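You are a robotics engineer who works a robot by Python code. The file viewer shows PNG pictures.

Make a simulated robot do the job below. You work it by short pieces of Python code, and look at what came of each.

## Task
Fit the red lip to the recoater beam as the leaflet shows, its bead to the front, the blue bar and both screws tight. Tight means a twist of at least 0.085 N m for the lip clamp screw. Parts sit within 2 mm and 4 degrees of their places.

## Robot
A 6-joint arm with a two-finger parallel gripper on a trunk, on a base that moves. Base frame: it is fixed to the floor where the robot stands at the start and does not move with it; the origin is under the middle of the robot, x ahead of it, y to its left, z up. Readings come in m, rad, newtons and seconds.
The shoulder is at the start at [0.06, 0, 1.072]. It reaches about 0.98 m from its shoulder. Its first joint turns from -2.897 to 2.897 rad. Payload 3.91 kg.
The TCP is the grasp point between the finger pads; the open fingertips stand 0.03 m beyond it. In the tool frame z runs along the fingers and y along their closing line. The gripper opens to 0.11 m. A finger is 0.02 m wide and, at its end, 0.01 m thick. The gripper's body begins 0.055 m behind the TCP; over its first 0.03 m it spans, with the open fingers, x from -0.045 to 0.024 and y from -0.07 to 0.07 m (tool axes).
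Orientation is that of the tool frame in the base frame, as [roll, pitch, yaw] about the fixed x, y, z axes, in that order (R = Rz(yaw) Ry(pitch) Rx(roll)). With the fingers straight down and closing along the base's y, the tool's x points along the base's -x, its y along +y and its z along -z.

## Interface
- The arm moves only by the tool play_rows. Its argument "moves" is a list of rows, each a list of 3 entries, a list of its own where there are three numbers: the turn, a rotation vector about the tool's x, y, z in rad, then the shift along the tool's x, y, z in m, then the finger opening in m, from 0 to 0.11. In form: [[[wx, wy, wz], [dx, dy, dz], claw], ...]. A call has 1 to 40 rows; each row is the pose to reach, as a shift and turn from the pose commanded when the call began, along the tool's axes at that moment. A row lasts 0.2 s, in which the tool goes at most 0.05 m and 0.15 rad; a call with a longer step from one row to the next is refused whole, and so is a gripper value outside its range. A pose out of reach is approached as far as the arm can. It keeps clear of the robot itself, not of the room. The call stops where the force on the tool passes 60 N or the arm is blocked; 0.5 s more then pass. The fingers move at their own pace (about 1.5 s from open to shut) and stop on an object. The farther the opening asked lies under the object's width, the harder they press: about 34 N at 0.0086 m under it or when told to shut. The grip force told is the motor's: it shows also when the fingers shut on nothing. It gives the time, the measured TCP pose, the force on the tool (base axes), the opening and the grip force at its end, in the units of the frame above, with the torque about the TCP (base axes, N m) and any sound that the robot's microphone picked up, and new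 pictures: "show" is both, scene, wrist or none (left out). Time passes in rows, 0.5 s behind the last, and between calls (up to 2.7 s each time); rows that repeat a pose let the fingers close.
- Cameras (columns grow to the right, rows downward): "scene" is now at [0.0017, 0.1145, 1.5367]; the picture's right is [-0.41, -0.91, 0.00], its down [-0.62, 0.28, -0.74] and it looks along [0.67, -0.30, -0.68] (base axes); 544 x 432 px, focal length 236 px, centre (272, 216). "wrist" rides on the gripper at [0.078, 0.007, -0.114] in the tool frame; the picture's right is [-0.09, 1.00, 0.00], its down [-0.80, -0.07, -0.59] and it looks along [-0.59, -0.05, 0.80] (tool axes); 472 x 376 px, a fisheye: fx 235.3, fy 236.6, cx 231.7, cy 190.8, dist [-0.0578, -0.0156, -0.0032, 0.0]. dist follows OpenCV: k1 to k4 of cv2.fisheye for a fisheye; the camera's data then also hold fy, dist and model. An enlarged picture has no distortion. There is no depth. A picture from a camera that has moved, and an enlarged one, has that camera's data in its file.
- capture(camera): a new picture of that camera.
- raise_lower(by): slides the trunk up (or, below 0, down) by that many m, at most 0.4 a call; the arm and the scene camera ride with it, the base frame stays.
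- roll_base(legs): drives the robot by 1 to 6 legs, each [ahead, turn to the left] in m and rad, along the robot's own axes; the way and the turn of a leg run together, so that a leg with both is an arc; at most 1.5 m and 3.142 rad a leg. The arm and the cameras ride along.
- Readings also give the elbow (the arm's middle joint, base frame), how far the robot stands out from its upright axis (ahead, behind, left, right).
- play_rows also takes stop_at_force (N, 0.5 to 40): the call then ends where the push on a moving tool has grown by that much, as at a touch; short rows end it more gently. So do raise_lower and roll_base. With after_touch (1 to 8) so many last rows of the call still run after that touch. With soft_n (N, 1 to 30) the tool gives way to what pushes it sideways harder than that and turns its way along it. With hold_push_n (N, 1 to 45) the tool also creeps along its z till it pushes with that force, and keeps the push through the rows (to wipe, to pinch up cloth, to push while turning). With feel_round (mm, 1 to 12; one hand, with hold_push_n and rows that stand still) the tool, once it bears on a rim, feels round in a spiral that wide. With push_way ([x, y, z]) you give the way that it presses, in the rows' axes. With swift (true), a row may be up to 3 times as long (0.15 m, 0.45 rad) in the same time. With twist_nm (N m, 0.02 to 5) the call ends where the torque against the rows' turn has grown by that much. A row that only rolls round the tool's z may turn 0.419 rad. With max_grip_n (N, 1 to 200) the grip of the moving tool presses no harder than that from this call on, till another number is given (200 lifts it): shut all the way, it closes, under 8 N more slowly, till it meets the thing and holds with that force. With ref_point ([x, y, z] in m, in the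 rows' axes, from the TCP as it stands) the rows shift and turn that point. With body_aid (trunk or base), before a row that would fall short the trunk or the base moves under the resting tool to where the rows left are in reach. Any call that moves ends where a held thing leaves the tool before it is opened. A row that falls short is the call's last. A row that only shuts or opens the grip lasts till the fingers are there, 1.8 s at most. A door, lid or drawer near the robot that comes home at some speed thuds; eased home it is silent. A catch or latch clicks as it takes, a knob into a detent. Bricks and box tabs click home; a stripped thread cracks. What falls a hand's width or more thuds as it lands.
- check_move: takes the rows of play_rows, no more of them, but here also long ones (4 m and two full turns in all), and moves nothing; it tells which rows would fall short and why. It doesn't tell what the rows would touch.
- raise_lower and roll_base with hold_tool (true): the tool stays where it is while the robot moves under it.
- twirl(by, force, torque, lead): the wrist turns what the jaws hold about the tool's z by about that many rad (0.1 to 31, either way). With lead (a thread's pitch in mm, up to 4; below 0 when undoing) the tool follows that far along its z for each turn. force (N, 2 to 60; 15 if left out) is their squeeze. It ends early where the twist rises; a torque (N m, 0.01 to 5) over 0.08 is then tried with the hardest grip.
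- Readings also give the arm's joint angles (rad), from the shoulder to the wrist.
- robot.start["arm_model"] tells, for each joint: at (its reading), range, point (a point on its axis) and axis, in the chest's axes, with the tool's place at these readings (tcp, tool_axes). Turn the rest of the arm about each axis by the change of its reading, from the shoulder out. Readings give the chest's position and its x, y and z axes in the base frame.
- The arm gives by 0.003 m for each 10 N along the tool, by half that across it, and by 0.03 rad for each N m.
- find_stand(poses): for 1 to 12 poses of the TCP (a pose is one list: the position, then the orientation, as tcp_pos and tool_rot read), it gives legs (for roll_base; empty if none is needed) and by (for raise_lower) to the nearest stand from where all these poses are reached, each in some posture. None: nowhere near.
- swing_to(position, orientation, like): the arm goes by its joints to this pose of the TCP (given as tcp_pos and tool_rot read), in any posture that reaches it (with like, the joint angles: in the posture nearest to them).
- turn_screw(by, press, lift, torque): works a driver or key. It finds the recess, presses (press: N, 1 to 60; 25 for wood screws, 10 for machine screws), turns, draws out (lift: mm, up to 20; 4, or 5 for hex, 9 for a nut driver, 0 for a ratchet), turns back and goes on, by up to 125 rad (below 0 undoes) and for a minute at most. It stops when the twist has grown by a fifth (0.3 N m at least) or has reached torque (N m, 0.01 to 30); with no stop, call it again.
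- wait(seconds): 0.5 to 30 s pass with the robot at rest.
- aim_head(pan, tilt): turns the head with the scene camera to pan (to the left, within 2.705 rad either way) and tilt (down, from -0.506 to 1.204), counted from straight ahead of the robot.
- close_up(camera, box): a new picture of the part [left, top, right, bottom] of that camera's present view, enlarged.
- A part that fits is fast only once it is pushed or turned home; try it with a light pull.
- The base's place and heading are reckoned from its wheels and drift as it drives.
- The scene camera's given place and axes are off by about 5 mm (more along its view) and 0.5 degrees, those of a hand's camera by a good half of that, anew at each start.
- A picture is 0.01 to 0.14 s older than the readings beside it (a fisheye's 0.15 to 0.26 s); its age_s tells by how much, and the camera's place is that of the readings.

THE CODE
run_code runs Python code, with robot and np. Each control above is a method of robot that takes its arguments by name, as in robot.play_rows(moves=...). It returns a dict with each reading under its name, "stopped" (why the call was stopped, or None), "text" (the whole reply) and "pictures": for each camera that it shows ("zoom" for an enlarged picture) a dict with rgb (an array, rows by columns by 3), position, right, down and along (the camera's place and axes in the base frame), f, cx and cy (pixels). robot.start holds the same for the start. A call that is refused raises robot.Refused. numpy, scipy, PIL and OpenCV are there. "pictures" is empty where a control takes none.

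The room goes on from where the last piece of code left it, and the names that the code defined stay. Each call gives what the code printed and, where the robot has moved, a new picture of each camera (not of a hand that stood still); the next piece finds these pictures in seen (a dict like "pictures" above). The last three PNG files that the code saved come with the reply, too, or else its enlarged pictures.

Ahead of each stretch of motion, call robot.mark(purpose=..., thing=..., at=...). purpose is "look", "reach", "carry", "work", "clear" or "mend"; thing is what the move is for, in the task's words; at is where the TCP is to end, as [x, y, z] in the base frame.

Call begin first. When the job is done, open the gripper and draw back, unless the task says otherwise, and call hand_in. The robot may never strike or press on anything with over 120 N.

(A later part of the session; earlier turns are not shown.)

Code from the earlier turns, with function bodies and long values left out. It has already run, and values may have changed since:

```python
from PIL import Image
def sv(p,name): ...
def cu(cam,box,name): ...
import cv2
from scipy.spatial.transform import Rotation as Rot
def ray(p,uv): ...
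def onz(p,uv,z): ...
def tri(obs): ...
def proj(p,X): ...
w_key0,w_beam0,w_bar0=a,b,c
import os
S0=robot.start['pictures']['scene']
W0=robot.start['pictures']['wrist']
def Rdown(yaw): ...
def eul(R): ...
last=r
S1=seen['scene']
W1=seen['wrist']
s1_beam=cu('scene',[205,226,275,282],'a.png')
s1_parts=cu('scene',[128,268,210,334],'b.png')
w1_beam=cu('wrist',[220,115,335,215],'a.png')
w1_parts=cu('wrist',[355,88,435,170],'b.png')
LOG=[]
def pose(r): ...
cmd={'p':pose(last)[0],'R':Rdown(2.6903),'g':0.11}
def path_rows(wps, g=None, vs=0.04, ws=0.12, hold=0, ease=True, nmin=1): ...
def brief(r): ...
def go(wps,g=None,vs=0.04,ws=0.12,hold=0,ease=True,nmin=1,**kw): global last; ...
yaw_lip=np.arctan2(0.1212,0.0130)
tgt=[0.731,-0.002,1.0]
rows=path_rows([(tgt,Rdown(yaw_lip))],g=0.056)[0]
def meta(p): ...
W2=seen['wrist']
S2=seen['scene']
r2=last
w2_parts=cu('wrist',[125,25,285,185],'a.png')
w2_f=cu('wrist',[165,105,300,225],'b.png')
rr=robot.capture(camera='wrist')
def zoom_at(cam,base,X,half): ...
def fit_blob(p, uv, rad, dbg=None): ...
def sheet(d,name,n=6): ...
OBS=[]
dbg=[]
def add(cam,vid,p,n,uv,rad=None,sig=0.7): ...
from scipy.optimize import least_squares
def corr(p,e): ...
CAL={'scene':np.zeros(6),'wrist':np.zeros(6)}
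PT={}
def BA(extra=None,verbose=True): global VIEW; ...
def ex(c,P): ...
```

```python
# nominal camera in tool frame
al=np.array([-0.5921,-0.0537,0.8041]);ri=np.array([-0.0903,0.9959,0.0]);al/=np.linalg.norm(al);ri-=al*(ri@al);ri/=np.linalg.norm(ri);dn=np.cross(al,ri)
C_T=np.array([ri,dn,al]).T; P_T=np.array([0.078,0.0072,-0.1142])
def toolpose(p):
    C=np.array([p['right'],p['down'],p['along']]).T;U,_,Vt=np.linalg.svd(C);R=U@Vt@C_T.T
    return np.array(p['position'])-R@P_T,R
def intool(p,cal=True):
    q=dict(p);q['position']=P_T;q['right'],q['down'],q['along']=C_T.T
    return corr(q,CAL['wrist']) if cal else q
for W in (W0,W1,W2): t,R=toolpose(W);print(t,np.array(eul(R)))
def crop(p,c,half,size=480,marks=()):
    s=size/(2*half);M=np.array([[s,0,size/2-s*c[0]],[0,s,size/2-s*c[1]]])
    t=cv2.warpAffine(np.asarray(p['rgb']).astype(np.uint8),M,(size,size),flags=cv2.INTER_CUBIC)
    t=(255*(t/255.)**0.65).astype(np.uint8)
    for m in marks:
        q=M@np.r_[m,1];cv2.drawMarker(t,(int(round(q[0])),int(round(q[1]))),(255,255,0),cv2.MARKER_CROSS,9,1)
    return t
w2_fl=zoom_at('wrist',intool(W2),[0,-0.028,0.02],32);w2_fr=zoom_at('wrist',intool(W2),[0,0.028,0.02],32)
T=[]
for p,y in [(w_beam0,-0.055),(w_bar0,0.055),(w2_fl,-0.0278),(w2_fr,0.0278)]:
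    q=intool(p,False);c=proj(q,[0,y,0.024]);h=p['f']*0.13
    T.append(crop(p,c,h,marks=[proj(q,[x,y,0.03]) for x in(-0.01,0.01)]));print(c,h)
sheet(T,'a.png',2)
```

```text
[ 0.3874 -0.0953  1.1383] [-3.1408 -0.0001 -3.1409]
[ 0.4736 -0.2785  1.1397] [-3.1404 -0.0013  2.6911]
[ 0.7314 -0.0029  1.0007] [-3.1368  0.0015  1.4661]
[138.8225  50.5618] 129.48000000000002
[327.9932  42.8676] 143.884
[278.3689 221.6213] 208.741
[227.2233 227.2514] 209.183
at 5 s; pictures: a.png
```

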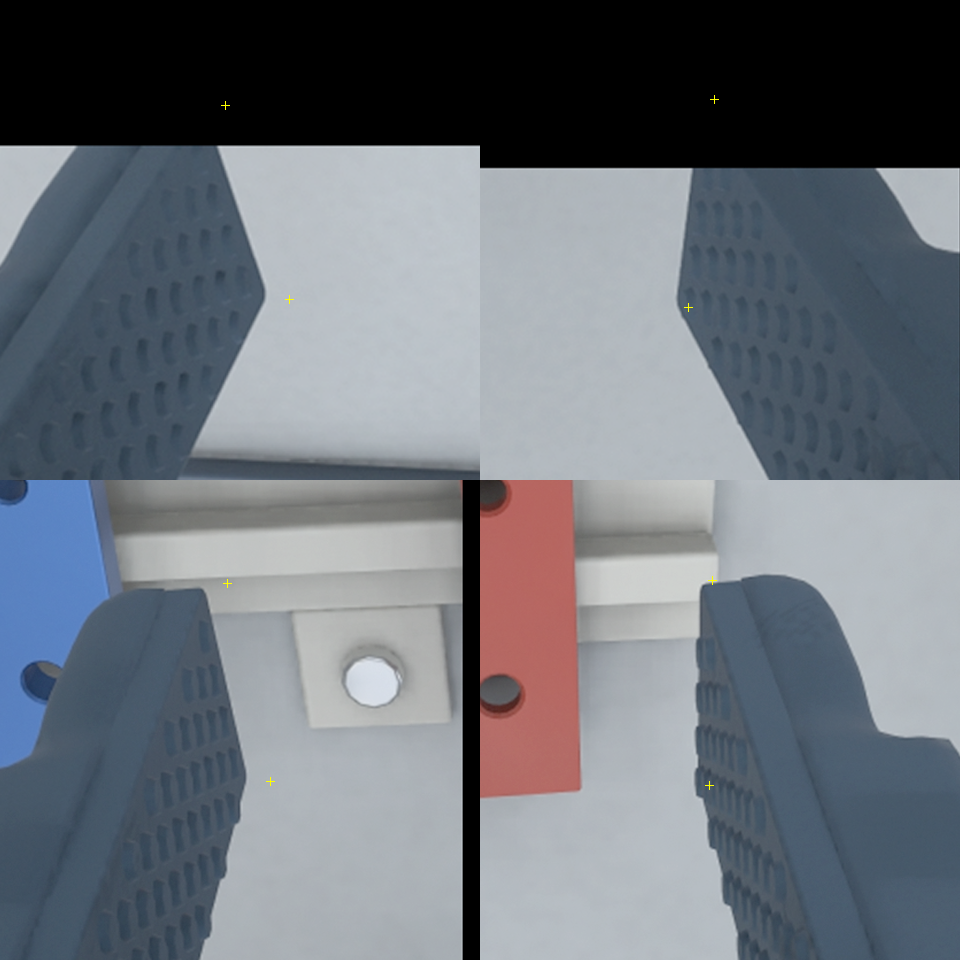

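```python
FT=[]
for p,y,sx,px in [(w_beam0,-0.055,-1,(265,295)),(w_bar0,0.055,-1,(197,301)),(w2_fl,-0.0279,1,(204,109)),(w2_fl,-0.0279,-1,(246,297)),(w2_fr,0.0279,1,(221,105)),(w2_fr,0.0279,-1,(219,301))]:
    q=intool(p,False);c=proj(q,[0,np.sign(y)*(0.055 if abs(y)>.04 else 0.0278),0.024]);h=p['f']*0.13
    FT.append((meta(q),y,sx,c+(np.array(px)-240)*h/240,h/240))
def ftres(c):
    out=[]
    for q,y,sx,uv,k in FT: out+=list((proj(corr(q,c['wrist']),[sx*0.0095,y+np.sign(y)*0.00055,0.0299])-uv)/(k*np.array([2.0,5])))
    return out
PAIRS=[('rh1','rh4'),('rh2','rh3'),('rh1','rh2'),('bh1','bh4'),('bh2','bh3'),('bh1','bh2'),('tabL','tabR'),('boltL','boltR'),('p2t','p3t')]
DIST=[('rh2','rh3',0.06),('bh2','bh3',0.06)]
def ex(c,P):
    return [(P[a][2]-P[b][2])/0.0002 for a,b in PAIRS]+[(np.linalg.norm(P[a]-P[b])-d)/0.0002 for a,b,d in DIST]+ftres(c)
import inspect
def BA(extra=None,verbose=True,only=None):
    names=sorted({o[3] for o in OBS}); names=[n for n in names if len({o[1] for o in OBS if o[3]==n})>1]
    views=sorted({o[1] for o in OBS}); ob=[o for o in OBS if o[3] in names]
    X0=[tri([(o[2],o[4]) for o in ob if o[3]==n])[0] for n in names]; nv=len(views)
    def un(x): return {'scene':x[:6],'wrist':x[6:12]},dict(zip(views,x[12:12+6*nv].reshape(-1,6))),dict(zip(names,x[12+6*nv:].reshape(-1,3)))
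    def f(x):
        c,v,P=un(x); res=[]; cache={}
        for cam,vid,p,n,uv,s in ob:
            k=(vid,p['f'],p['cx'],p['cy'])
            if k not in cache: cache[k]=corr(p,c[cam]+v[vid])
            res+=list((proj(cache[k],P[n])-uv)/s)
        res+=list(x[:6]/np.r_[.004,.004,.007,[.007]*3])+list(x[6:12]/np.r_[.0025,.0025,.004,[.004]*3])
        for vid in views: res+=list(v[vid]/np.r_[[.0005]*3,[.001]*3])
        if extra: res+=list(extra(c,P))
        return np.array(res)
    s=least_squares(f,np.r_[np.zeros(12+6*nv),np.ravel(X0)],x_scale=1e-3)
    c,v,P=un(s.x); cov=np.linalg.inv(s.jac.T@s.jac); sc,_,sP=un(np.sqrt(np.diag(cov)))
    CAL.update(c);PT.update(P); global VIEW; VIEW=v
    if verbose:
        print('cost',2*s.cost,'dof',len(s.fun)-len(s.x),'max',np.abs(s.fun).max())
        for k in c: print(k,c[k],'+-',sc[k])
        for k in v: print(k,v[k])
        for n in names:
            if only is None or n in only: print(n,P[n],'+-',sP[n])
    return s
s=BA(ex)
def cw(p,vid=None): return corr(p,CAL['wrist']+(VIEW[vid] if vid else 0))
def cs(p): return corr(p,CAL['scene']+VIEW['s1'])
def frame(a,b):
    u=PT[a]-PT[b];yaw=np.arctan2(u[1],u[0]);return (PT[a]+PT[b])/2,yaw
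c0,yaw_lip=frame('rh1','rh4');RL=Rdown(yaw_lip);print(c0,yaw_lip)
q=cw(w2_parts,'w2')
for n,uv,dz in [('BL',(360,106.5),0),('BR',(370.5,437.5),0),('beadL_out',(268,122),0),('beadL_in',(284,121),0),('beadR_out',(304,440),0),('beadR_in',(317,440),0)]:
    print(n,RL.T@(onz(q,uv,c0[2]+dz)-c0))
cb,yaw_bar=frame('bh1','bh4');RB=Rdown(yaw_bar);print(cb,yaw_bar)
for n,uv in [('FL',(100.5,123)),('BL',(158.5,122))]: print(n,RB.T@(onz(q,uv,cb[2])-cb))
for n,o in [('railBL',[(cs(s1_parts),(102,148)),(q,(416.5,188.5))]),('railBR',[(cs(s1_parts),(296,34)),(q,(405,390)),(cw(w1_parts,'w1'),(85,385))]),('plateBL',[(cs(s1_parts),(86,170)),(q,(415,161))])]: print(n,tri(o))
AM=robot.start['arm_model']
def fk(r):
    p=np.array(AM['tcp']);R=np.array(AM['tool_axes']).T
    for i in range(6,-1,-1):
        a=np.array(AM['axis'][i]);o=np.array(AM['point'][i]);Q=Rot.from_rotvec(a*(r['joint angles'][i]-AM['at'][i])).as_matrix();p=o+Q@(p-o);R=Q@R
    C=np.array(r['chest axes']).T
    return np.array(r['chest position'])+C@p,C@R
t,R=fk(r2);print(t,eul(R),r2['chest position'])
```

```text
cost 5.834153767361815 dof 56 max 0.8623513863503777
scene [ 0.0013 -0.0017 -0.006   0.0014 -0.0059 -0.0002] +- [0.0026 0.0029 0.002  0.0036 0.0032 0.0026]
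wrist [ 0.0016 -0.     -0.0001 -0.0004 -0.0004  0.0008] +- [0.0003 0.0005 0.0003 0.003  0.0018 0.002 ]
s1 [ 0.     -0.     -0.      0.     -0.0001 -0.    ]
w1 [ 0.      0.      0.     -0.0001  0.     -0.0001]
w2 [-0.     -0.      0.0001  0.     -0.0002  0.0002]
bh1 [0.6663 0.0759 0.869 ] +- [0.0007 0.0007 0.0009]
bh2 [0.6605 0.0445 0.869 ] +- [0.0007 0.0006 0.0009]
bh3 [ 0.6497 -0.0145  0.869 ] +- [0.0006 0.0006 0.0009]
bh4 [ 0.6438 -0.0458  0.869 ] +- [0.0007 0.0006 0.0009]
boltL [ 0.6324 -0.1626  0.8615] +- [0.0014 0.0007 0.0021]
boltR [ 0.6027 -0.3628  0.8615] +- [0.0015 0.0012 0.0021]
h4 [ 0.6498 -0.3306  0.9097] +- [0.002  0.0011 0.0027]
p2t [ 0.6622 -0.2389  0.9262] +- [0.0017 0.0008 0.0022]
p3t [ 0.6535 -0.2984  0.9262] +- [0.0017 0.001  0.0022]
rh1 [0.751  0.0634 0.8648] +- [0.0007 0.0007 0.0011]
rh2 [0.7475 0.0316 0.8648] +- [0.0007 0.0006 0.0011]
rh3 [ 0.7407 -0.0281  0.8648] +- [0.0006 0.0006 0.0011]
rh4 [ 0.7371 -0.0599  0.8648] +- [0.0006 0.0006 0.0011]
tabL [0.7103 0.0796 0.8545] +- [0.0008 0.0008 0.0012]
tabR [ 0.689  -0.063   0.8545] +- [0.0008 0.0008 0.0012]
[0.744  0.0017 0.8648] 1.4588542590405762
BL [0.0796 0.0118 0.    ]
BR [-0.0801  0.0124  0.    ]
beadL_out [ 0.0778 -0.0269 -0.    ]
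beadL_in [ 0.0776 -0.0202 -0.    ]
beadR_out [-0.0786 -0.0286 -0.    ]
beadR_in [-0.0792 -0.0206 -0.    ]
[0.655  0.0151 0.869 ] 1.3884710249603236
FL [ 0.0793 -0.0115 -0.    ]
BL [0.0793 0.0127 0.    ]
railBL (array([0.786 , 0.0453, 0.8606]), [0.0003, 0.0003])
railBR (array([ 0.7711, -0.053 ,  0.8604]), [0.0005, 0.0008, 0.0003])
plateBL (array([0.7872, 0.0556, 0.8529]), [0.0, 0.0])
[ 0.7322 -0.0022  1.0007] [-3.1365967037951257, 0.0024565079339922136, 1.4645417208734703] [0.1681, -0.0215, 1.0722]
at 5 s; pictures: none, as the robot has not moved
```

```python
gp=c0+RL@np.array([0,-0.0078,0])
robot.mark(purpose='reach',thing='red lip',at=[gp[0],gp[1],0.8915])
r=go([([gp[0],gp[1],0.912],RL)],g=0.056,vs=0.03,hold=1)
W3=robot.capture(camera='wrist')['pictures']['wrist']
def rep(W,r):
    t,R=toolpose(W);print('cam ',t,np.array(eul(R)));t,R=fk(r);print('fk  ',t,np.array(eul(R)));print('read',np.array(r['tcp_pos']),np.array(r['tool_rot']));print('cmd ',cmd['p'],np.array(eul(cmd['R'])))
rep(W3,r)
dbg=[]
def holes(W,vid,names,rads,half=22,store=True,P=None):
    out={}
    for n,rad in zip(names,rads):
        X=(P or PT)[n];p=zoom_at('wrist',cw(W),X,half);q=cw(p);uv=proj(q,X)
        rp=max(np.linalg.norm(proj(q,X+d)-uv) for d in (np.array([rad,0,0]),np.array([0,rad,0])))
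        uv,e=fit_blob(p,uv,rp,dbg);out[n]=(p,uv,e)
        if store: OBS.append(('wrist',vid,meta(p),n,uv,p['f']*0.0006))
    return out
print([proj(cw(W3),PT[n]) for n in ['rh1','rh2','rh3','rh4','bh1','bh2','bh3','bh4']])
```

```text
t 6.8 tcp [0.7369, 0.0024, 0.9119] rot [-3.136, 0.002, 1.465] F [0.2, 0.5, 0.3] M [0.01, 0.0, 0.03] w 0.0555 gf 0.1 q [-0.55, 0.599, 0.0, 1.862, 0.0, 0.684, 1.777] stopped None
  > joints allow a turn about the tool's z of: [1.222, -4.712]
  cmd [0.7363 0.0026 0.912 ] rows 6
cam  [0.7366 0.0015 0.9103] [-3.1385  0.0006  1.4682]
fk   [0.7381 0.0034 0.9124] [-3.1379  0.0007  1.4632]
read [0.7369 0.0024 0.9119] [-3.136  0.002  1.465]
cmd  [0.7363 0.0026 0.912 ] [3.1416 0.     1.4589]
[array([232.7025,  64.4613]), array([236.4979, 108.098 ]), array([241.751 , 179.2712]), array([243.7271, 209.029 ]), array([114.0202,  82.7555]), array([120.2161, 122.0429]), array([135.5877, 186.5982]), array([143.8781, 214.0335])]
at 7 s; pictures: scene, wrist
```

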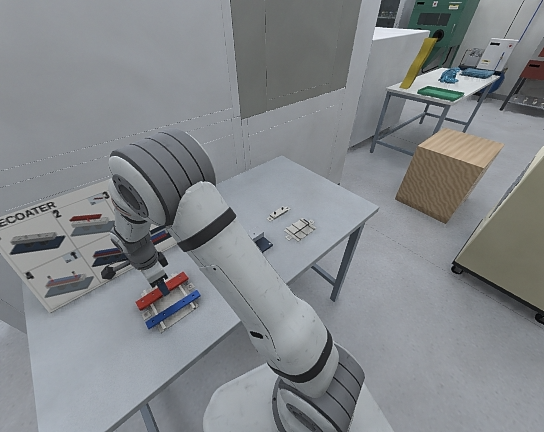

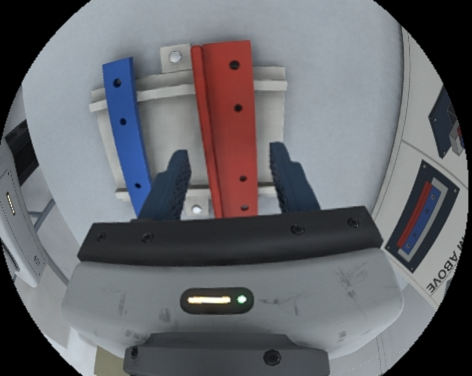

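```python
r3=r
def avgpose(W,r):
    L=[toolpose(W),fk(r),pose(r)]
    return np.average([l[0] for l in L],0,[1,0.7,1]),Rot.from_matrix([l[1] for l in L]).mean().as_matrix()
VP={}
def setview(vid,W,r): VP[vid]=avgpose(W,r)
def withpose(p,t,R):
    q=meta(p);q['position']=t+R@P_T;q['right'],q['down'],q['along']=(R@C_T).T;return q
def fixobs():
    for i,o in enumerate(OBS):
        if o[1] in VP: OBS[i]=(o[0],o[1],withpose(o[2],*VP[o[1]]))+o[3:]
def cw(p,vid=None):
    if vid in VP: p=withpose(p,*VP[vid])
    return corr(p,CAL['wrist']+VIEW.get(vid,0))
def truetool(vid): return toolpose(corr(withpose(W0,*VP[vid]),VIEW.get(vid,np.zeros(6))))
setview('w2',W2,r2);setview('w3',W3,r3)
dbg=[]
H3=holes(W3,'w3',['rh1','rh2','rh3','rh4','bh1','bh2','bh3'],[.0037,.003,.003,.0037,.0037,.003,.003])
sheet(dbg,'a.png');fixobs()
DIST+=[('rh1','rh4',0.124)]
s=BA(ex)
t,R=truetool('w3');print(t,eul(R))
for n in ['rh1','rh2','rh3','rh4']:
    p,uv,e=H3[n];q=cw(p,'w3');pts=cv2.ellipse2Poly((int(uv[0]*10),int(uv[1]*10)),(int(e[1][0]*5),int(e[1][1]*5)),int(e[2]),0,360,30)/10
    print(n,R.T@(PT[n]-t),'dia',2*np.mean([np.linalg.norm(onz(q,a,PT[n][2])-PT[n]) for a in pts]))
w3_end=cu('wrist',[175,30,275,120],'b.png')
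s3=cu('scene',[140,265,190,305],'c.png')
```

```text
cost 14.665200624547175 dof 71 max 1.6263007471677247
scene [ 0.0003 -0.0009 -0.0067  0.0022 -0.0047  0.0011] +- [0.0025 0.0028 0.0018 0.0033 0.0031 0.0024]
wrist [ 0.0015  0.     -0.0001 -0.0003 -0.0002  0.0016] +- [0.0003 0.0005 0.0003 0.0026 0.0017 0.0019]
s1 [ 0.     -0.     -0.      0.     -0.0001  0.    ]
w1 [ 0.      0.      0.0001 -0.0002 -0.0002  0.0001]
w2 [ 0.0007 -0.0001  0.0002 -0.      0.0004  0.0008]
w3 [-0.0008  0.0002 -0.0003  0.0001 -0.0004 -0.0007]
bh1 [0.6673 0.0762 0.8684] +- [0.0005 0.0005 0.0006]
bh2 [0.6614 0.0448 0.8684] +- [0.0005 0.0005 0.0006]
bh3 [ 0.6504 -0.0142  0.8684] +- [0.0004 0.0005 0.0006]
bh4 [ 0.6446 -0.0456  0.8684] +- [0.0006 0.0005 0.0006]
boltL [ 0.6331 -0.1625  0.8608] +- [0.0013 0.0006 0.0019]
boltR [ 0.603  -0.3631  0.8608] +- [0.0014 0.0011 0.0019]
h4 [ 0.6503 -0.3309  0.9091] +- [0.0018 0.001  0.0025]
p2t [ 0.6628 -0.239   0.9256] +- [0.0016 0.0007 0.002 ]
p3t [ 0.654  -0.2987  0.9256] +- [0.0017 0.0009 0.002 ]
rh1 [0.7518 0.0634 0.8646] +- [0.0004 0.0004 0.0007]
rh2 [0.7482 0.0316 0.8646] +- [0.0004 0.0004 0.0007]
rh3 [ 0.7413 -0.028   0.8647] +- [0.0004 0.0004 0.0007]
rh4 [ 0.7376 -0.0598  0.8646] +- [0.0004 0.0005 0.0006]
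tabL [0.7112 0.0798 0.8541] +- [0.0006 0.0006 0.0009]
tabR [ 0.6896 -0.0629  0.8541] +- [0.0007 0.0006 0.0009]
[0.7362 0.0025 0.9117] [-3.1367303450322455, 0.0009151913192138039, 1.4658246268621413]
rh1 [0.0622 0.0093 0.047 ] dia 0.007815461041224544
rh2 [0.0302 0.009  0.047 ] dia 0.006657608948670062
rh3 [-0.0298  0.0084  0.0471] dia 0.0065350340779811575
rh4 [-0.0618  0.0081  0.0471] dia 0.007755914702563305
at 7 s; pictures: a.png, b.png, c.png
```

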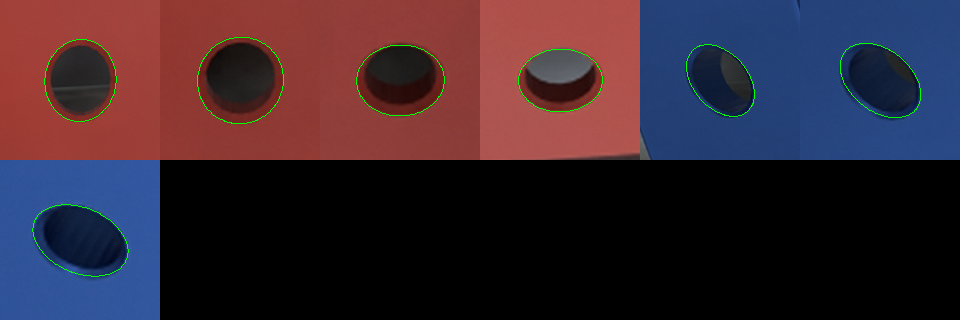

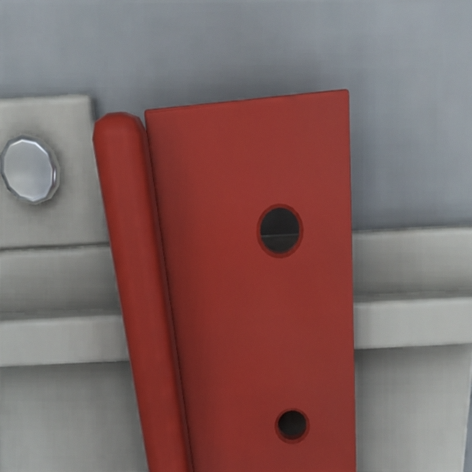

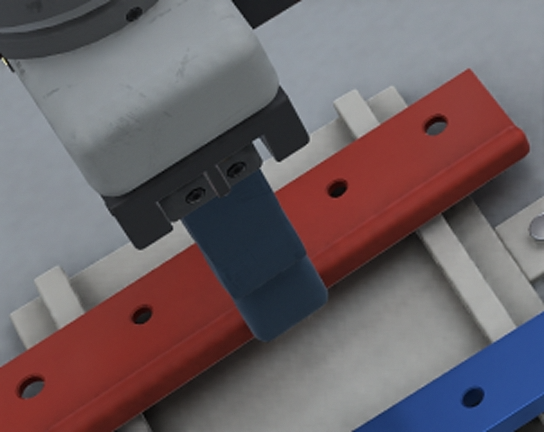

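```python
def aim(cur,des):
    # command that brings the true pose cur to des
    return cmd['p']+np.array(des[0])-cur[0], cmd['R']@cur[1].T@des[1]
c0,yaw_lip=frame('rh1','rh4');RL=Rdown(yaw_lip)
gp=c0+RL@np.array([0,-0.0073,0]);gp[2]=c0[2]-0.0036+0.03
r=go([aim(truetool('w3'),(gp,RL))],vs=0.008)
r=go([(cmd['p'],None)],g=0.0,max_grip_n=25,hold=1)
W4=robot.capture(camera='wrist')['pictures']['wrist'];rep(W4,r);r4=r
```

```text
t 8.1 tcp [0.7363, 0.002, 0.8911] rot [3.134, 0.001, 1.446] F [0.6, -0.7, -0.1] M [0.0, 0.02, 0.0] w 0.0555 gf 0.1 q [-0.55, 0.634, 0.0, 1.874, -0.005, 0.628, 1.799] stopped None
  > joints allow a turn about the tool's z of: [1.222, -4.712]
  cmd [0.7375 0.0027 0.8913] rows 5
t 9.8 tcp [0.7368, 0.0019, 0.8915] rot [3.136, 0.003, 1.444] F [-0.5, 0.4, 1.0] M [0.02, 0.01, -0.02] w 0.0391 gf 20.4 q [-0.55, 0.634, 0.0, 1.871, -0.003, 0.632, 1.798] stopped None
  > mean force: [0.06, -0.12, 0.18]
  > joints allow a turn about the tool's z of: [1.222, -4.712]
  cmd [0.7375 0.0027 0.8913] rows 2
cam  [0.7361 0.0037 0.8913] [3.1386 0.0003 1.4476]
fk   [0.7383 0.0031 0.8921] [3.1368 0.0007 1.4447]
read [0.7368 0.0019 0.8915] [3.136 0.003 1.444]
cmd  [0.7375 0.0027 0.8913] [ 3.1367 -0.001   1.4491]
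at 10 s; pictures: scene, wrist
```

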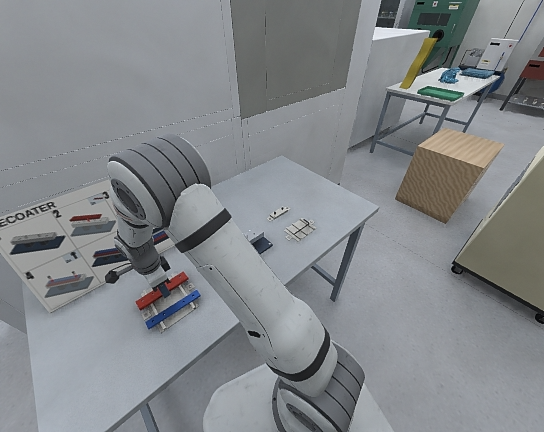

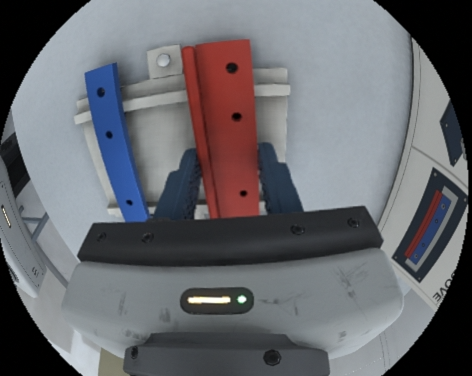

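```python
setview('w4',W4,r4);dbg=[]
holes(W4,'w4',['bh1','bh2','bh3'],[.0039,.0033,.0033]);fixobs()
H4=holes(W4,'w4',['rh1','rh2','rh3'],[.0039,.0033,.0033],store=False)
sheet(dbg,'a.png')
XS={'1':0.062,'2':0.03,'3':-0.03,'4':-0.062}
def inhand(H,x0,pitch_sig=0.02):
    def f(x):
        u=np.array([1,x[3],x[4]]);u/=np.linalg.norm(u)
        return np.r_[np.ravel([(proj(intool(p),x[:3]+u*XS[n[-1]])-uv)/(p['f']*0.0003) for n,(p,uv,e) in H.items()]),x[4]/pitch_sig]
    s=least_squares(f,np.r_[x0,0,0],x_scale=1e-3);print('in hand',s.x,'cost',2*s.cost,'sd',np.sqrt(np.diag(np.linalg.inv(s.jac.T@s.jac))));return s.x
inhand({k:v for k,v in H3.items() if k[0]=='r'},[0,0.008,0.047])
ih=inhand(H4,[0,0.008,0.027])
cu('wrist',[170,120,295,225],'b.png');cu('scene',[140,265,190,305],'c.png');
```

```text
in hand [ 0.0003  0.0087  0.0469  0.0099 -0.0019] cost 0.5342168598002026 sd [0.0001 0.     0.0002 0.0005 0.003 ]
in hand [ 0.0007  0.0078  0.0262 -0.0021  0.0025] cost 0.08864200562778878 sd [0.0001 0.     0.0002 0.0007 0.0038]
at 10 s; pictures: a.png, b.png, c.png
```

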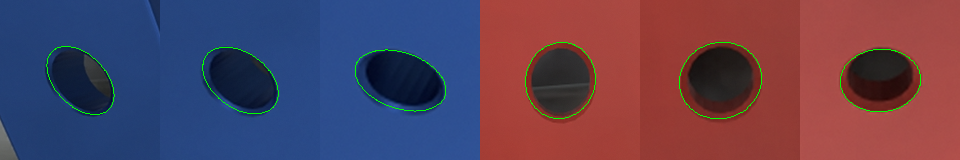

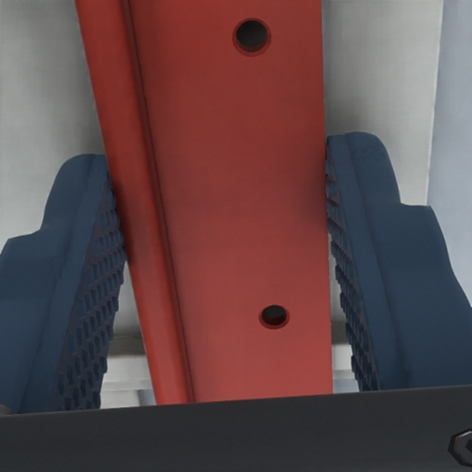

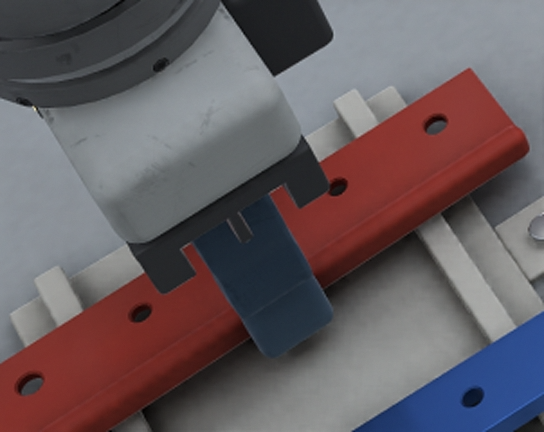

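```python
def bez(P,n=12,R1=None):
    from scipy.special import comb
    P=np.array([cmd['p']]+list(P),float);m=len(P)-1;out=[]
    rv=np.zeros(3) if R1 is None else Rot.from_matrix(cmd['R'].T@R1).as_rotvec()
    for t in np.linspace(0,1,n+1)[1:]:
        out.append((sum(comb(m,i)*t**i*(1-t)**(m-i)*P[i] for i in range(m+1)),cmd['R']@Rot.from_rotvec(rv*(3*t*t-2*t**3)).as_matrix()))
    return out
cbeam=(PT['p2t']+PT['p3t'])/2;yaw_beam=1.4225;RBm=Rdown(yaw_beam)
fin=cbeam-RBm@np.array([0.0007,0.0078,0]);fin[2]=0.940
pre=fin+RBm@np.array([0,0.045,0]);pre[2]=0.977
robot.mark(purpose='carry',thing='red lip',at=fin.tolist())
p=cmd['p']
r=go(bez([p+[0,0,0.08],[p[0]-0.005,p[1]-0.03,0.99],pre],R1=RBm),hold=1)
W5=robot.capture(camera='wrist')['pictures']['wrist'];rep(W5,r);r5=r;setview('w5',W5,r5)
w5_beam=cu('wrist',[140,25,270,160],'a.png');s5=cu('scene',[195,200,285,280],'b.png')
```

```text
t 12.6 tcp [0.694, -0.2763, 0.9755] rot [3.14, -0.001, 1.424] F [-0.4, 0.2, -0.4] M [0.0, 0.04, -0.01] w 0.0391 gf 20.2 q [-0.002, 0.506, 0.0, 1.805, 0.002, 0.833, 1.267] stopped None
  > joints allow a turn about the tool's z of: [1.745, -4.189]
  cmd [ 0.6951 -0.275   0.977 ] rows 12
cam  [ 0.6961 -0.276   0.9771] [-3.1398 -0.0024  1.4268]
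fk   [ 0.6953 -0.2756  0.9771] [-3.1395 -0.0021  1.4239]
read [ 0.694  -0.2763  0.9755] [ 3.14  -0.001  1.424]
cmd  [ 0.6951 -0.275   0.977 ] [3.1416 0.     1.4225]
at 13 s; pictures: scene, wrist, a.png, b.png
```

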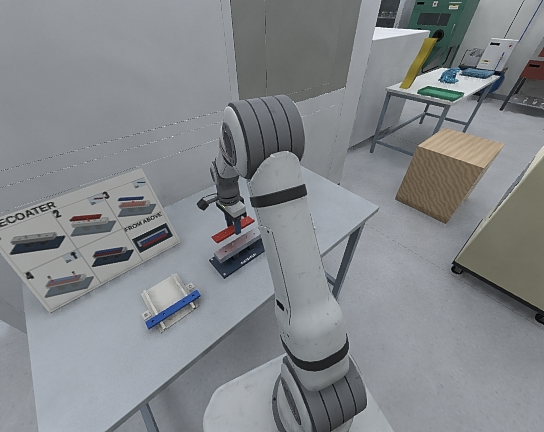

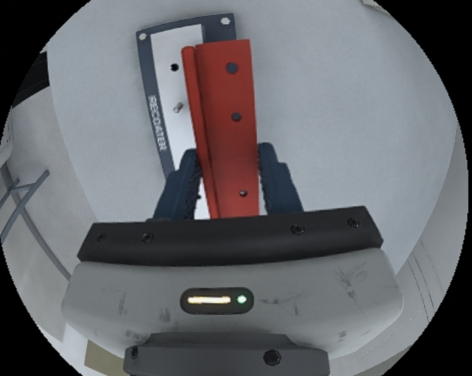

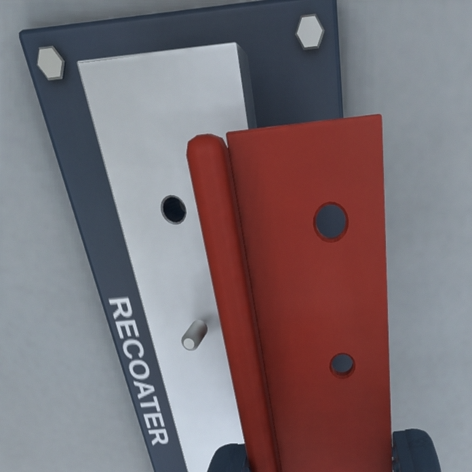

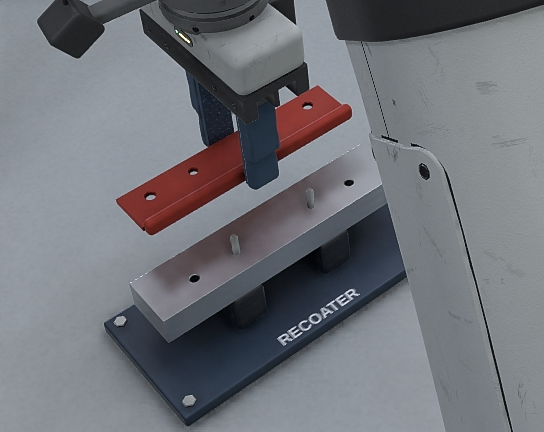

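```python
dbg=[]
t,R=VP['w5'];u=np.array([1,ih[3],ih[4]])
PL={'L5_'+k:t+R@(ih[:3]+u*x) for k,x in XS.items()}
H5=holes(W5,'w5',['L5_1','L5_2','L5_3'],[.0039,.0033,.0033],P=PL)
ih=inhand(H5,ih[:3])
s5z=cu('scene',[212,214,268,258],'b.png')
w5p=cu('wrist',[160,57,200,120],'c.png')
w5h4=cu('wrist',[185,182,215,212],'x.png');os.remove('x.png')
def tr(p,uv,q): o,d=ray(p,uv);return proj(q,o+d)
for k,uv in zip('1234',[(150,196),(193,171),None,(307.5,105)]):
    if uv: add('scene','s5',s5z,'L5_'+k,tr(s5,uv,s5z),9)
add('scene','s5',s5z,'h1',tr(s5,(194.5,278.5),s5z),9);add('scene','s5',s5z,'h4',tr(s5,(349,183),s5z),9)
add('scene','s1',s1_beam,'h1',(161,197),7.5)
add('wrist','w5',w5p,'h1',tr(w5_beam,(174,209),w5p),26,sig=1)
add('wrist','w5',w5_beam,'boltL',(50,64),sig=1);add('scene','s5',s5,'boltL',(189.5,399.5),sig=1.2)
add('wrist','w5',w5_beam,'boltBL',(310,32),sig=1);add('scene','s5',s5,'boltBL',(119.5,320.5),sig=1.2);add('scene','s1',s1_beam,'boltBL',(55,257),sig=1.2)
dbg.append(cv2.resize(np.asarray(w5h4['rgb']).astype(np.uint8),(160,160)))
sheet(dbg,'a.png')
```

```text
in hand [ 0.0004  0.0078  0.0269 -0.002   0.0121] cost 1.458469091286201 sd [0.0001 0.     0.0002 0.0007 0.0038]
at 13 s; pictures: b.png, c.png, a.png
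```

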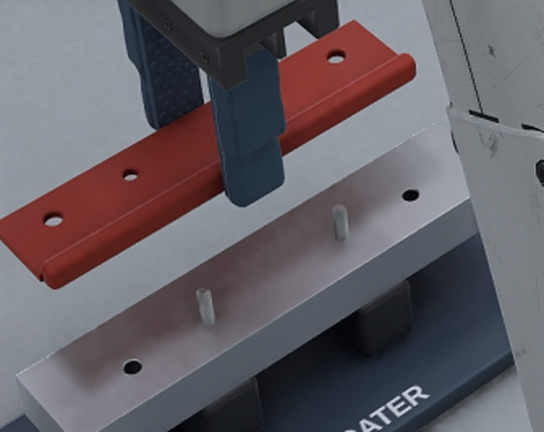

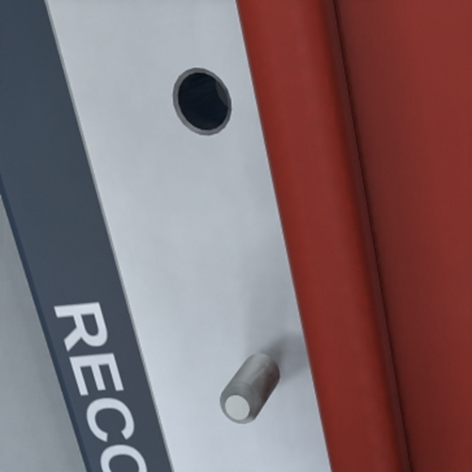

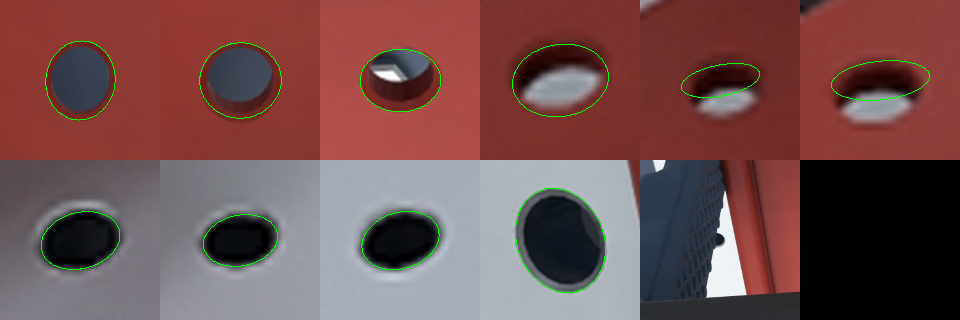

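```python
def setobs(vid,n,uv,sig):
    for i,o in enumerate(OBS):
        if o[1]==vid and o[3]==n: OBS[i]=o[:4]+(np.array(uv,float),sig)
setobs('s5','L5_2',(130,174),1);setobs('s5','L5_4',(337,56.7),1)
setobs('s1','p2t',(217,136.5),1.5);setobs('s1','p3t',(325.3,69.8),1.5)
setobs('w1','p2t',(327,307),1.5);setobs('w1','p3t',(200.5,347),1.5)
add('wrist','w5',w5p,'p2t',(237,407.5),sig=1.2);add('scene','s5',s5z,'p2t',(203,291.5),sig=1);add('scene','s5',s5z,'p3t',(339.5,208.5),sig=1)
DIST+=[('h1','h4',0.124),('L5_1','L5_2',0.032)];PAIRS+=[('h1','h4'),('boltL','boltBL')]
ex0=ex
def ex(c,P):
    m=(P['h1']+P['h4'])/2;u=(P['h1']-P['h4'])/0.124
    return ex0(c,P)+list((P['p2t']-m-0.03*u)[:2]/0.0001)+list((P['p3t']-m+0.03*u)[:2]/0.0001)
s=BA(ex)
cbeam,yaw_beam=frame('h1','h4');RBm=Rdown(yaw_beam);print(cbeam,yaw_beam)
t,R=truetool('w5');print(t,eul(R))
for n in ['L5_1','L5_2','h1','p2t','p3t','h4']: print(n,R.T@(PT[n]-t))
def circ(q,X,rad,n=24): return [proj(q,X+rad*np.array([np.cos(a),np.sin(a),0])) for a in np.linspace(0,2*np.pi,n,endpoint=False)]
q=cw(w5h4,'w5');q2=cw(w5p,'w5')
sheet([crop(w5h4,proj(q,PT['h4']),50,marks=circ(q,PT['h4'],0.0036,12)),crop(w5p,proj(q2,PT['h1']),60,marks=circ(q2,PT['h1'],0.0036,12))],'a.png',2)
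q=cw(w5_beam,'w5')
for uv in [(78,62),(237,43),(187,471)]: print(RBm.T@(onz(q,uv,cbeam[2])-cbeam))
```

```text
cost 31.710082446515095 dof 105 max 1.906094597293356
scene [ 0.0002 -0.0013 -0.0059  0.0024 -0.0059 -0.0007] +- [0.0023 0.0026 0.0012 0.003  0.0027 0.0021]
wrist [ 0.0014 -0.0001 -0.0001 -0.0016  0.001  -0.0001] +- [0.0003 0.0004 0.0003 0.0019 0.0015 0.0017]
s1 [ 0.      0.     -0.0001  0.     -0.0001 -0.0001]
s5 [-0.     -0.      0.      0.     -0.0001  0.0001]
w1 [ 0.0004  0.0001  0.0004 -0.0004  0.0001  0.0003]
w2 [ 0.0006 -0.0004 -0.0001  0.0003  0.0002  0.0008]
w3 [-0.001   0.     -0.0006  0.     -0.0008 -0.0005]
w4 [ 0.0004  0.0002  0.0003  0.0001  0.0006 -0.0005]
w5 [-0.0004  0.0004  0.0004 -0.0005 -0.0002 -0.0002]
L5_1 [ 0.7119 -0.2158  0.9492] +- [0.0004 0.0004 0.0008]
L5_2 [ 0.7075 -0.2475  0.9498] +- [0.0005 0.0004 0.0008]
bh1 [0.6672 0.0764 0.8687] +- [0.0004 0.0004 0.0005]
bh2 [0.6613 0.045  0.8688] +- [0.0004 0.0004 0.0005]
bh3 [ 0.6503 -0.014   0.8689] +- [0.0003 0.0004 0.0005]
bh4 [ 0.6447 -0.0454  0.8687] +- [0.0005 0.0004 0.0005]
boltBL [ 0.7152 -0.1745  0.8609] +- [0.0006 0.0004 0.0008]
boltL [ 0.6336 -0.1626  0.861 ] +- [0.0005 0.0004 0.0008]
boltR [ 0.604  -0.3628  0.861 ] +- [0.0009 0.0008 0.0008]
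h1 [ 0.6686 -0.2069  0.9105] +- [0.0004 0.0004 0.0007]
h4 [ 0.6503 -0.3297  0.9105] +- [0.0006 0.0004 0.0007]
p2t [ 0.6639 -0.2386  0.9264] +- [0.0004 0.0004 0.0007]
p3t [ 0.655  -0.298   0.9264] +- [0.0005 0.0004 0.0007]
rh1 [0.7515 0.0638 0.865 ] +- [0.0004 0.0004 0.0005]
rh2 [0.748  0.032  0.8651] +- [0.0004 0.0004 0.0005]
rh3 [ 0.7412 -0.0276  0.8651] +- [0.0003 0.0004 0.0005]
rh4 [ 0.7376 -0.0594  0.865 ] +- [0.0003 0.0004 0.0005]
tabL [0.7109 0.08   0.8546] +- [0.0006 0.0005 0.0008]
tabR [ 0.6897 -0.0626  0.8546] +- [0.0006 0.0006 0.0008]
[ 0.6595 -0.2683  0.9105] 1.4226267653127171
[ 0.6946 -0.2765  0.9765] [-3.140512372931137, -0.0013882654707411124, 1.4249320897876638]
L5_1 [0.0625 0.0083 0.0274]
L5_2 [0.0305 0.0086 0.0268]
h1 [ 0.065  -0.0357  0.0661]
p2t [ 0.0329 -0.0358  0.0502]
p3t [-0.0271 -0.0359  0.0501]
h4 [-0.0592 -0.036   0.0659]
[ 0.0948 -0.016  -0.    ]
[0.0948 0.0236 0.    ]
[-0.0196 -0.0166 -0.    ]
at 13 s; pictures: a.png
```

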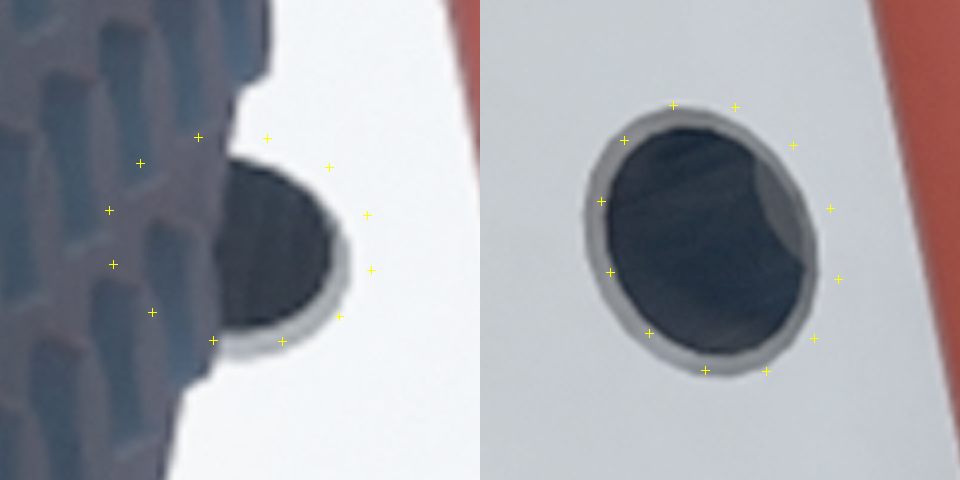

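```python
q=cw(w5h4,'w5');add('wrist','w5',w5h4,'h4',proj(q,PT['h4'])+(np.array([220,257])-240)*50/240,sig=1.5)
fixobs();s=BA(ex,only=['h1','h4','p2t','p3t'])
cbeam,yaw_beam=frame('h1','h4');RBm=Rdown(yaw_beam);print(cbeam,yaw_beam)
t,R=truetool('w5');print(t,eul(R))
for n in ['L5_1','L5_2','h1','p2t','p3t','h4']: print(n,R.T@(PT[n]-t))
ih=inhand(H5,ih[:3])
q=cw(w5h4,'w5');q2=cw(w5p,'w5')
sheet([crop(w5h4,proj(q,PT['h4']),50,marks=circ(q,PT['h4'],0.0036,12)),crop(w5p,proj(q2,PT['h1']),60,marks=circ(q2,PT['h1'],0.0036,12)),crop(w5p,proj(q2,PT['p2t']),60,marks=circ(q2,PT['p2t'],0.0015,8)+circ(q2,PT['p2t']-[0,0,0.016],0.0025,8))],'a.png',3)
```

```text
cost 31.115756121065345 dof 107 max 1.9843939243667277
scene [ 0.     -0.0011 -0.0062  0.0023 -0.0053 -0.0003] +- [0.0023 0.0026 0.0012 0.003  0.0027 0.0021]
wrist [ 0.0014  0.0001 -0.     -0.0003  0.0005  0.0002] +- [0.0003 0.0004 0.0003 0.0019 0.0015 0.0016]
s1 [ 0.      0.     -0.0001  0.     -0.0001 -0.0001]
s5 [-0.     -0.      0.      0.     -0.      0.0001]
w1 [ 0.0004  0.0001  0.0004 -0.0004  0.0001  0.0003]
w2 [ 0.0006 -0.0003 -0.      0.0002  0.0002  0.0008]
w3 [-0.001   0.     -0.0006  0.     -0.0008 -0.0005]
w4 [ 0.0003  0.0002  0.0003  0.0001  0.0006 -0.0005]
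w5 [-0.0003  0.0004  0.0003 -0.0002 -0.0002 -0.0002]
h1 [ 0.6682 -0.2068  0.9108] +- [0.0004 0.0004 0.0006]
h4 [ 0.6498 -0.3296  0.9108] +- [0.0005 0.0004 0.0006]
p2t [ 0.6634 -0.2385  0.9266] +- [0.0004 0.0004 0.0007]
p3t [ 0.6545 -0.2979  0.9266] +- [0.0005 0.0004 0.0007]
[ 0.659  -0.2682  0.9108] 1.422307226346313
[ 0.6947 -0.2765  0.9765] [-3.1405276785329863, -0.0015979067754765541, 1.424935753058287]
L5_1 [0.0625 0.0075 0.0269]
L5_2 [0.0306 0.0077 0.0266]
h1 [ 0.065  -0.0363  0.0659]
p2t [ 0.033  -0.0364  0.05  ]
p3t [-0.0272 -0.0366  0.0499]
h4 [-0.0592 -0.0366  0.0657]
in hand [ 0.0004  0.0078  0.0269 -0.0035  0.012 ] cost 1.454862856875684 sd [0.0001 0.     0.0002 0.0007 0.0038]
at 13 s; pictures: a.png
```

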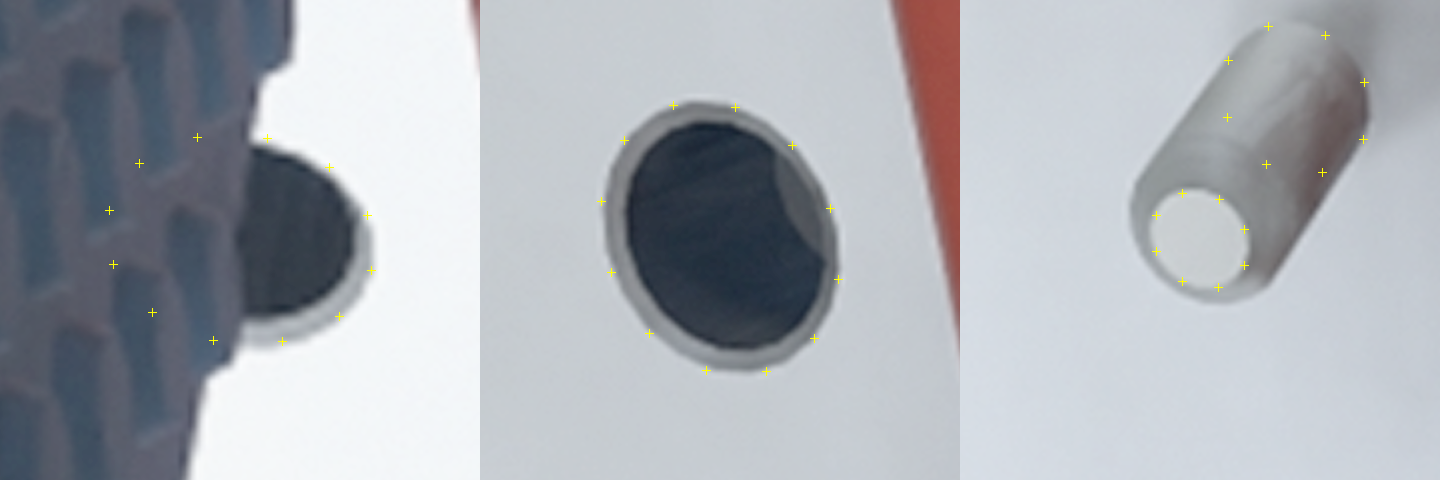

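```python
fin=cbeam-RBm@np.array([0.0005,0.0078,0]);fin[2]=0.9597
tg=fin+[0.0002,0.0006,0];p=cmd['p']
r=go(bez([[tg[0]+0.005,tg[1],0.972],tg],R1=Rdown(1.4195)),vs=0.02,hold=1)
W6=robot.capture(camera='wrist')['pictures']['wrist'];rep(W6,r);r6=r;setview('w6',W6,r6)
T=[];Z6={}
for n in ['p2t','p3t']:
    p=zoom_at('wrist',cw(W6,'w6'),PT[n],15);q=cw(p,'w6');Z6[n]=p
    T.append(crop(p,proj(q,PT[n]),p['f']*0.04,marks=circ(q,PT[n],0.0015,8)))
sheet(T,'a.png',2)
s6=cu('scene',[208,220,268,268],'b.png');w6=cu('wrist',[150,5,290,130],'c.png')
```

```text
t 14.0 tcp [0.651, -0.2674, 0.9596] rot [3.14, -0.001, 1.424] F [-0.5, -0.5, -0.4] M [-0.02, 0.03, -0.03] w 0.0391 gf 20.6 q [0.021, 0.449, 0.0, 1.963, 0.003, 0.73, 1.243] stopped None
  > joints allow a turn about the tool's z of: [1.745, -4.189]
  cmd [ 0.6514 -0.2669  0.9597] rows 6
cam  [ 0.6507 -0.2667  0.9598] [-3.1409 -0.0008  1.4265]
fk   [ 0.6519 -0.2668  0.9606] [ 3.1414 -0.0019  1.424 ]
read [ 0.651  -0.2674  0.9596] [ 3.14  -0.001  1.424]
cmd  [ 0.6514 -0.2669  0.9597] [3.1416 0.     1.4195]
at 14 s; pictures: scene, wrist, a.png, b.png, c.png
```

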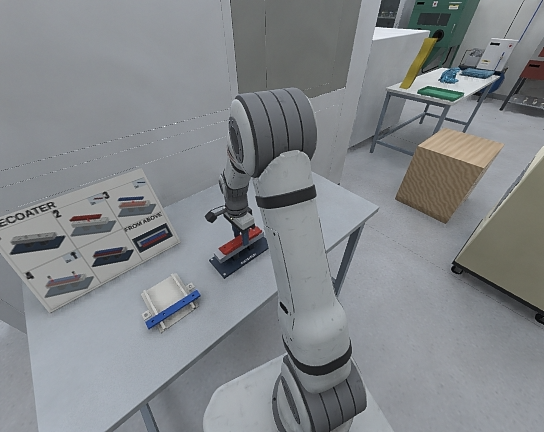

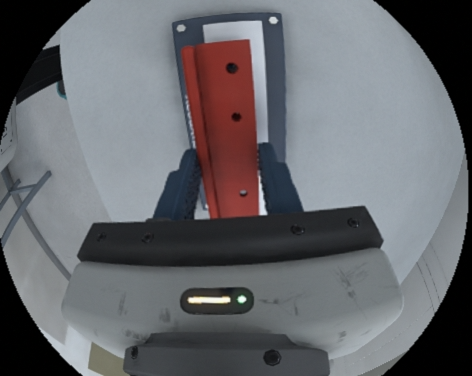

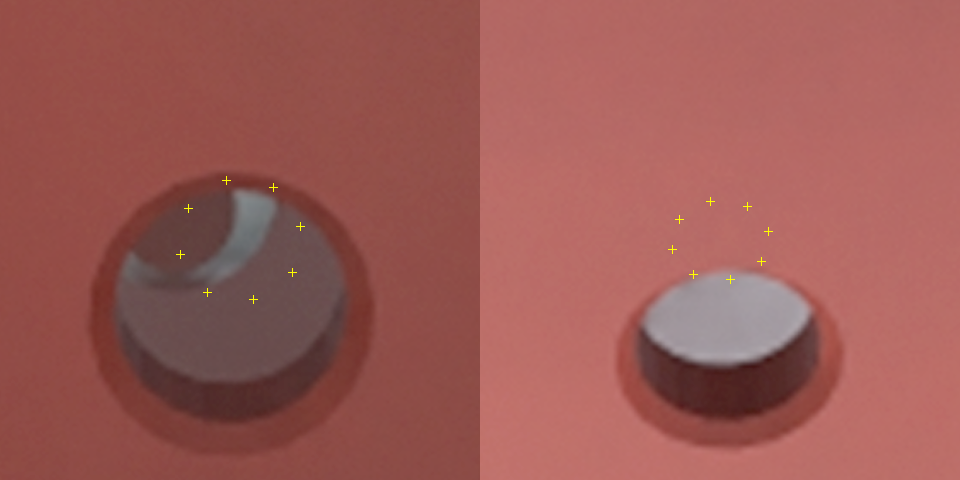

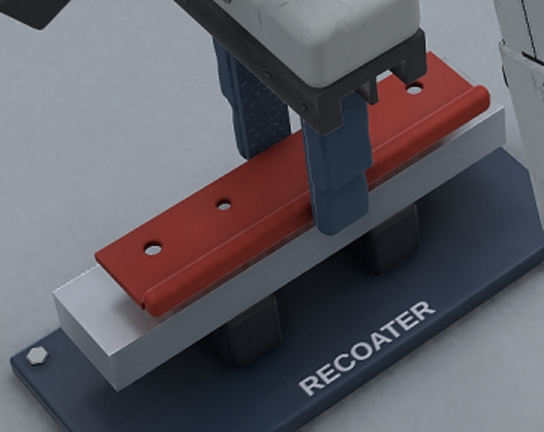

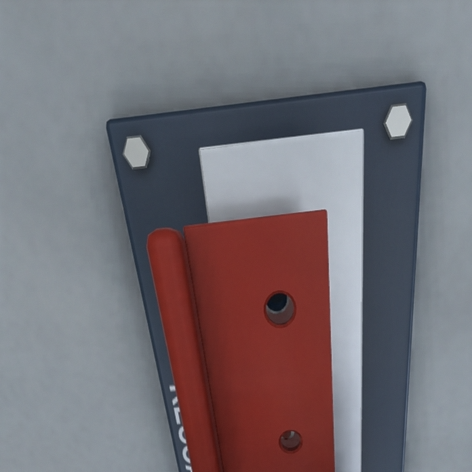

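```python
p=Z6['p2t'];q=cw(p,'w6');add('wrist','w6',p,'p2t',proj(q,PT['p2t'])+(np.array([172,214])-240)*p['f']*0.04/240,sig=1.5)
add('wrist','w6',w6,'boltL',(136.5,152.5),sig=1);add('wrist','w6',w6,'boltBL',(398.5,121.5),sig=1)
add('wrist','w6',w6,'cFL',(199.5,148),sig=1);add('wrist','w6',w6,'cBL',(363.5,128),sig=1)
add('wrist','w5',w5_beam,'cFL',(77.5,61.5),sig=1);add('wrist','w5',w5_beam,'cBL',(237.5,42.5),sig=1)
PAIRS+=[('cFL','h1'),('cBL','h1')]
fixobs();s=BA(ex,only=['h1','h4','p2t','p3t','cFL','cBL'])
t,R=truetool('w6');print(t,eul(R))
for n in ['h1','p2t','p3t','h4']: print(n,R.T@(PT[n]-t))
dbg=[]
def heldpts(W,ih,pre):
    t,R=toolpose(W);u=np.array([1,ih[3],ih[4]]);return {pre+k:t+R@(ih[:3]+u*x) for k,x in XS.items()}
H6=holes(W6,'w6',['L1','L2','L3'],[.0039,.0033,.0033],P=heldpts(W6,ih,'L'),store=False);ih=inhand(H6,ih[:3]);sheet(dbg,'a.png')
q=cw(w6,'w6');cbeam,yaw_beam=frame('h1','h4');RBm=Rdown(yaw_beam)
for uv in [(363.5,128),(360,470)]: print(RBm.T@(onz(q,uv,cbeam[2])-cbeam))
for _,rr in LOG: print(rr['robot x, y, heading'],rr['chest position'],rr['trunk travel left (down, up)'])
```

```text
cost 43.78585759121248 dof 117 max 2.151466460139629
scene [-0.     -0.0006 -0.0063  0.0019 -0.0047  0.0012] +- [0.0022 0.0026 0.0011 0.003  0.0027 0.002 ]
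wrist [ 0.0015  0.0003 -0.      0.0014 -0.0002  0.0013] +- [0.0003 0.0004 0.0003 0.0018 0.0015 0.0016]
s1 [ 0.      0.     -0.0001  0.     -0.0001 -0.    ]
s5 [-0.     -0.      0.      0.     -0.      0.0001]
w1 [ 0.0005 -0.0001  0.0004 -0.0002  0.0001  0.0004]
w2 [ 0.0005 -0.0002  0.      0.0001  0.0001  0.0008]
w3 [-0.0011 -0.0001 -0.0006  0.0001 -0.0009 -0.0005]
w4 [ 0.0003  0.0001  0.0003  0.0002  0.0005 -0.0004]
w5 [-0.0009  0.0002  0.0006 -0.0004 -0.0004 -0.0003]
w6 [ 0.0009  0.0005 -0.0004 -0.      0.0005  0.0002]
cBL [ 0.6964 -0.1777  0.9103] +- [0.0004 0.0004 0.0006]
cFL [ 0.6573 -0.1718  0.9104] +- [0.0004 0.0004 0.0006]
h1 [ 0.6677 -0.2066  0.9103] +- [0.0003 0.0003 0.0006]
h4 [ 0.6491 -0.3294  0.9104] +- [0.0004 0.0004 0.0006]
p2t [ 0.6629 -0.2383  0.9262] +- [0.0003 0.0003 0.0006]
p3t [ 0.6539 -0.2977  0.9262] +- [0.0004 0.0004 0.0006]
[ 0.652  -0.2674  0.9606] [3.1407341778553386, -0.0011615935832935964, 1.4249377191755475]
h1 [0.0624 0.0066 0.0503]
p2t [0.0303 0.0064 0.0345]
p3t [-0.0298  0.0062  0.0344]
h4 [-0.0619  0.0061  0.0501]
in hand [ 0.0004  0.0078  0.0265 -0.0023  0.0198] cost 2.179007279403342 sd [0.0001 0.     0.0002 0.0007 0.0038]
[0.095  0.0239 0.    ]
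[0.0107 0.0236 0.    ]
[0.1668, -0.0208, -0.456] [0.1681, -0.0215, 1.0722] [-0.497, 0.113]
[0.1668, -0.0208, -0.456] [0.1684, -0.0214, 1.0722] [-0.497, 0.113]
[0.1668, -0.0208, -0.456] [0.1682, -0.0214, 1.0722] [-0.497, 0.113]
[0.1668, -0.0208, -0.456] [0.1681, -0.0214, 1.0722] [-0.497, 0.113]
[0.1668, -0.0208, -0.456] [0.1682, -0.0215, 1.0722] [-0.497, 0.113]
[0.1668, -0.0208, -0.456] [0.1682, -0.0214, 1.0722] [-0.497, 0.113]
at 14 s; pictures: a.png
```

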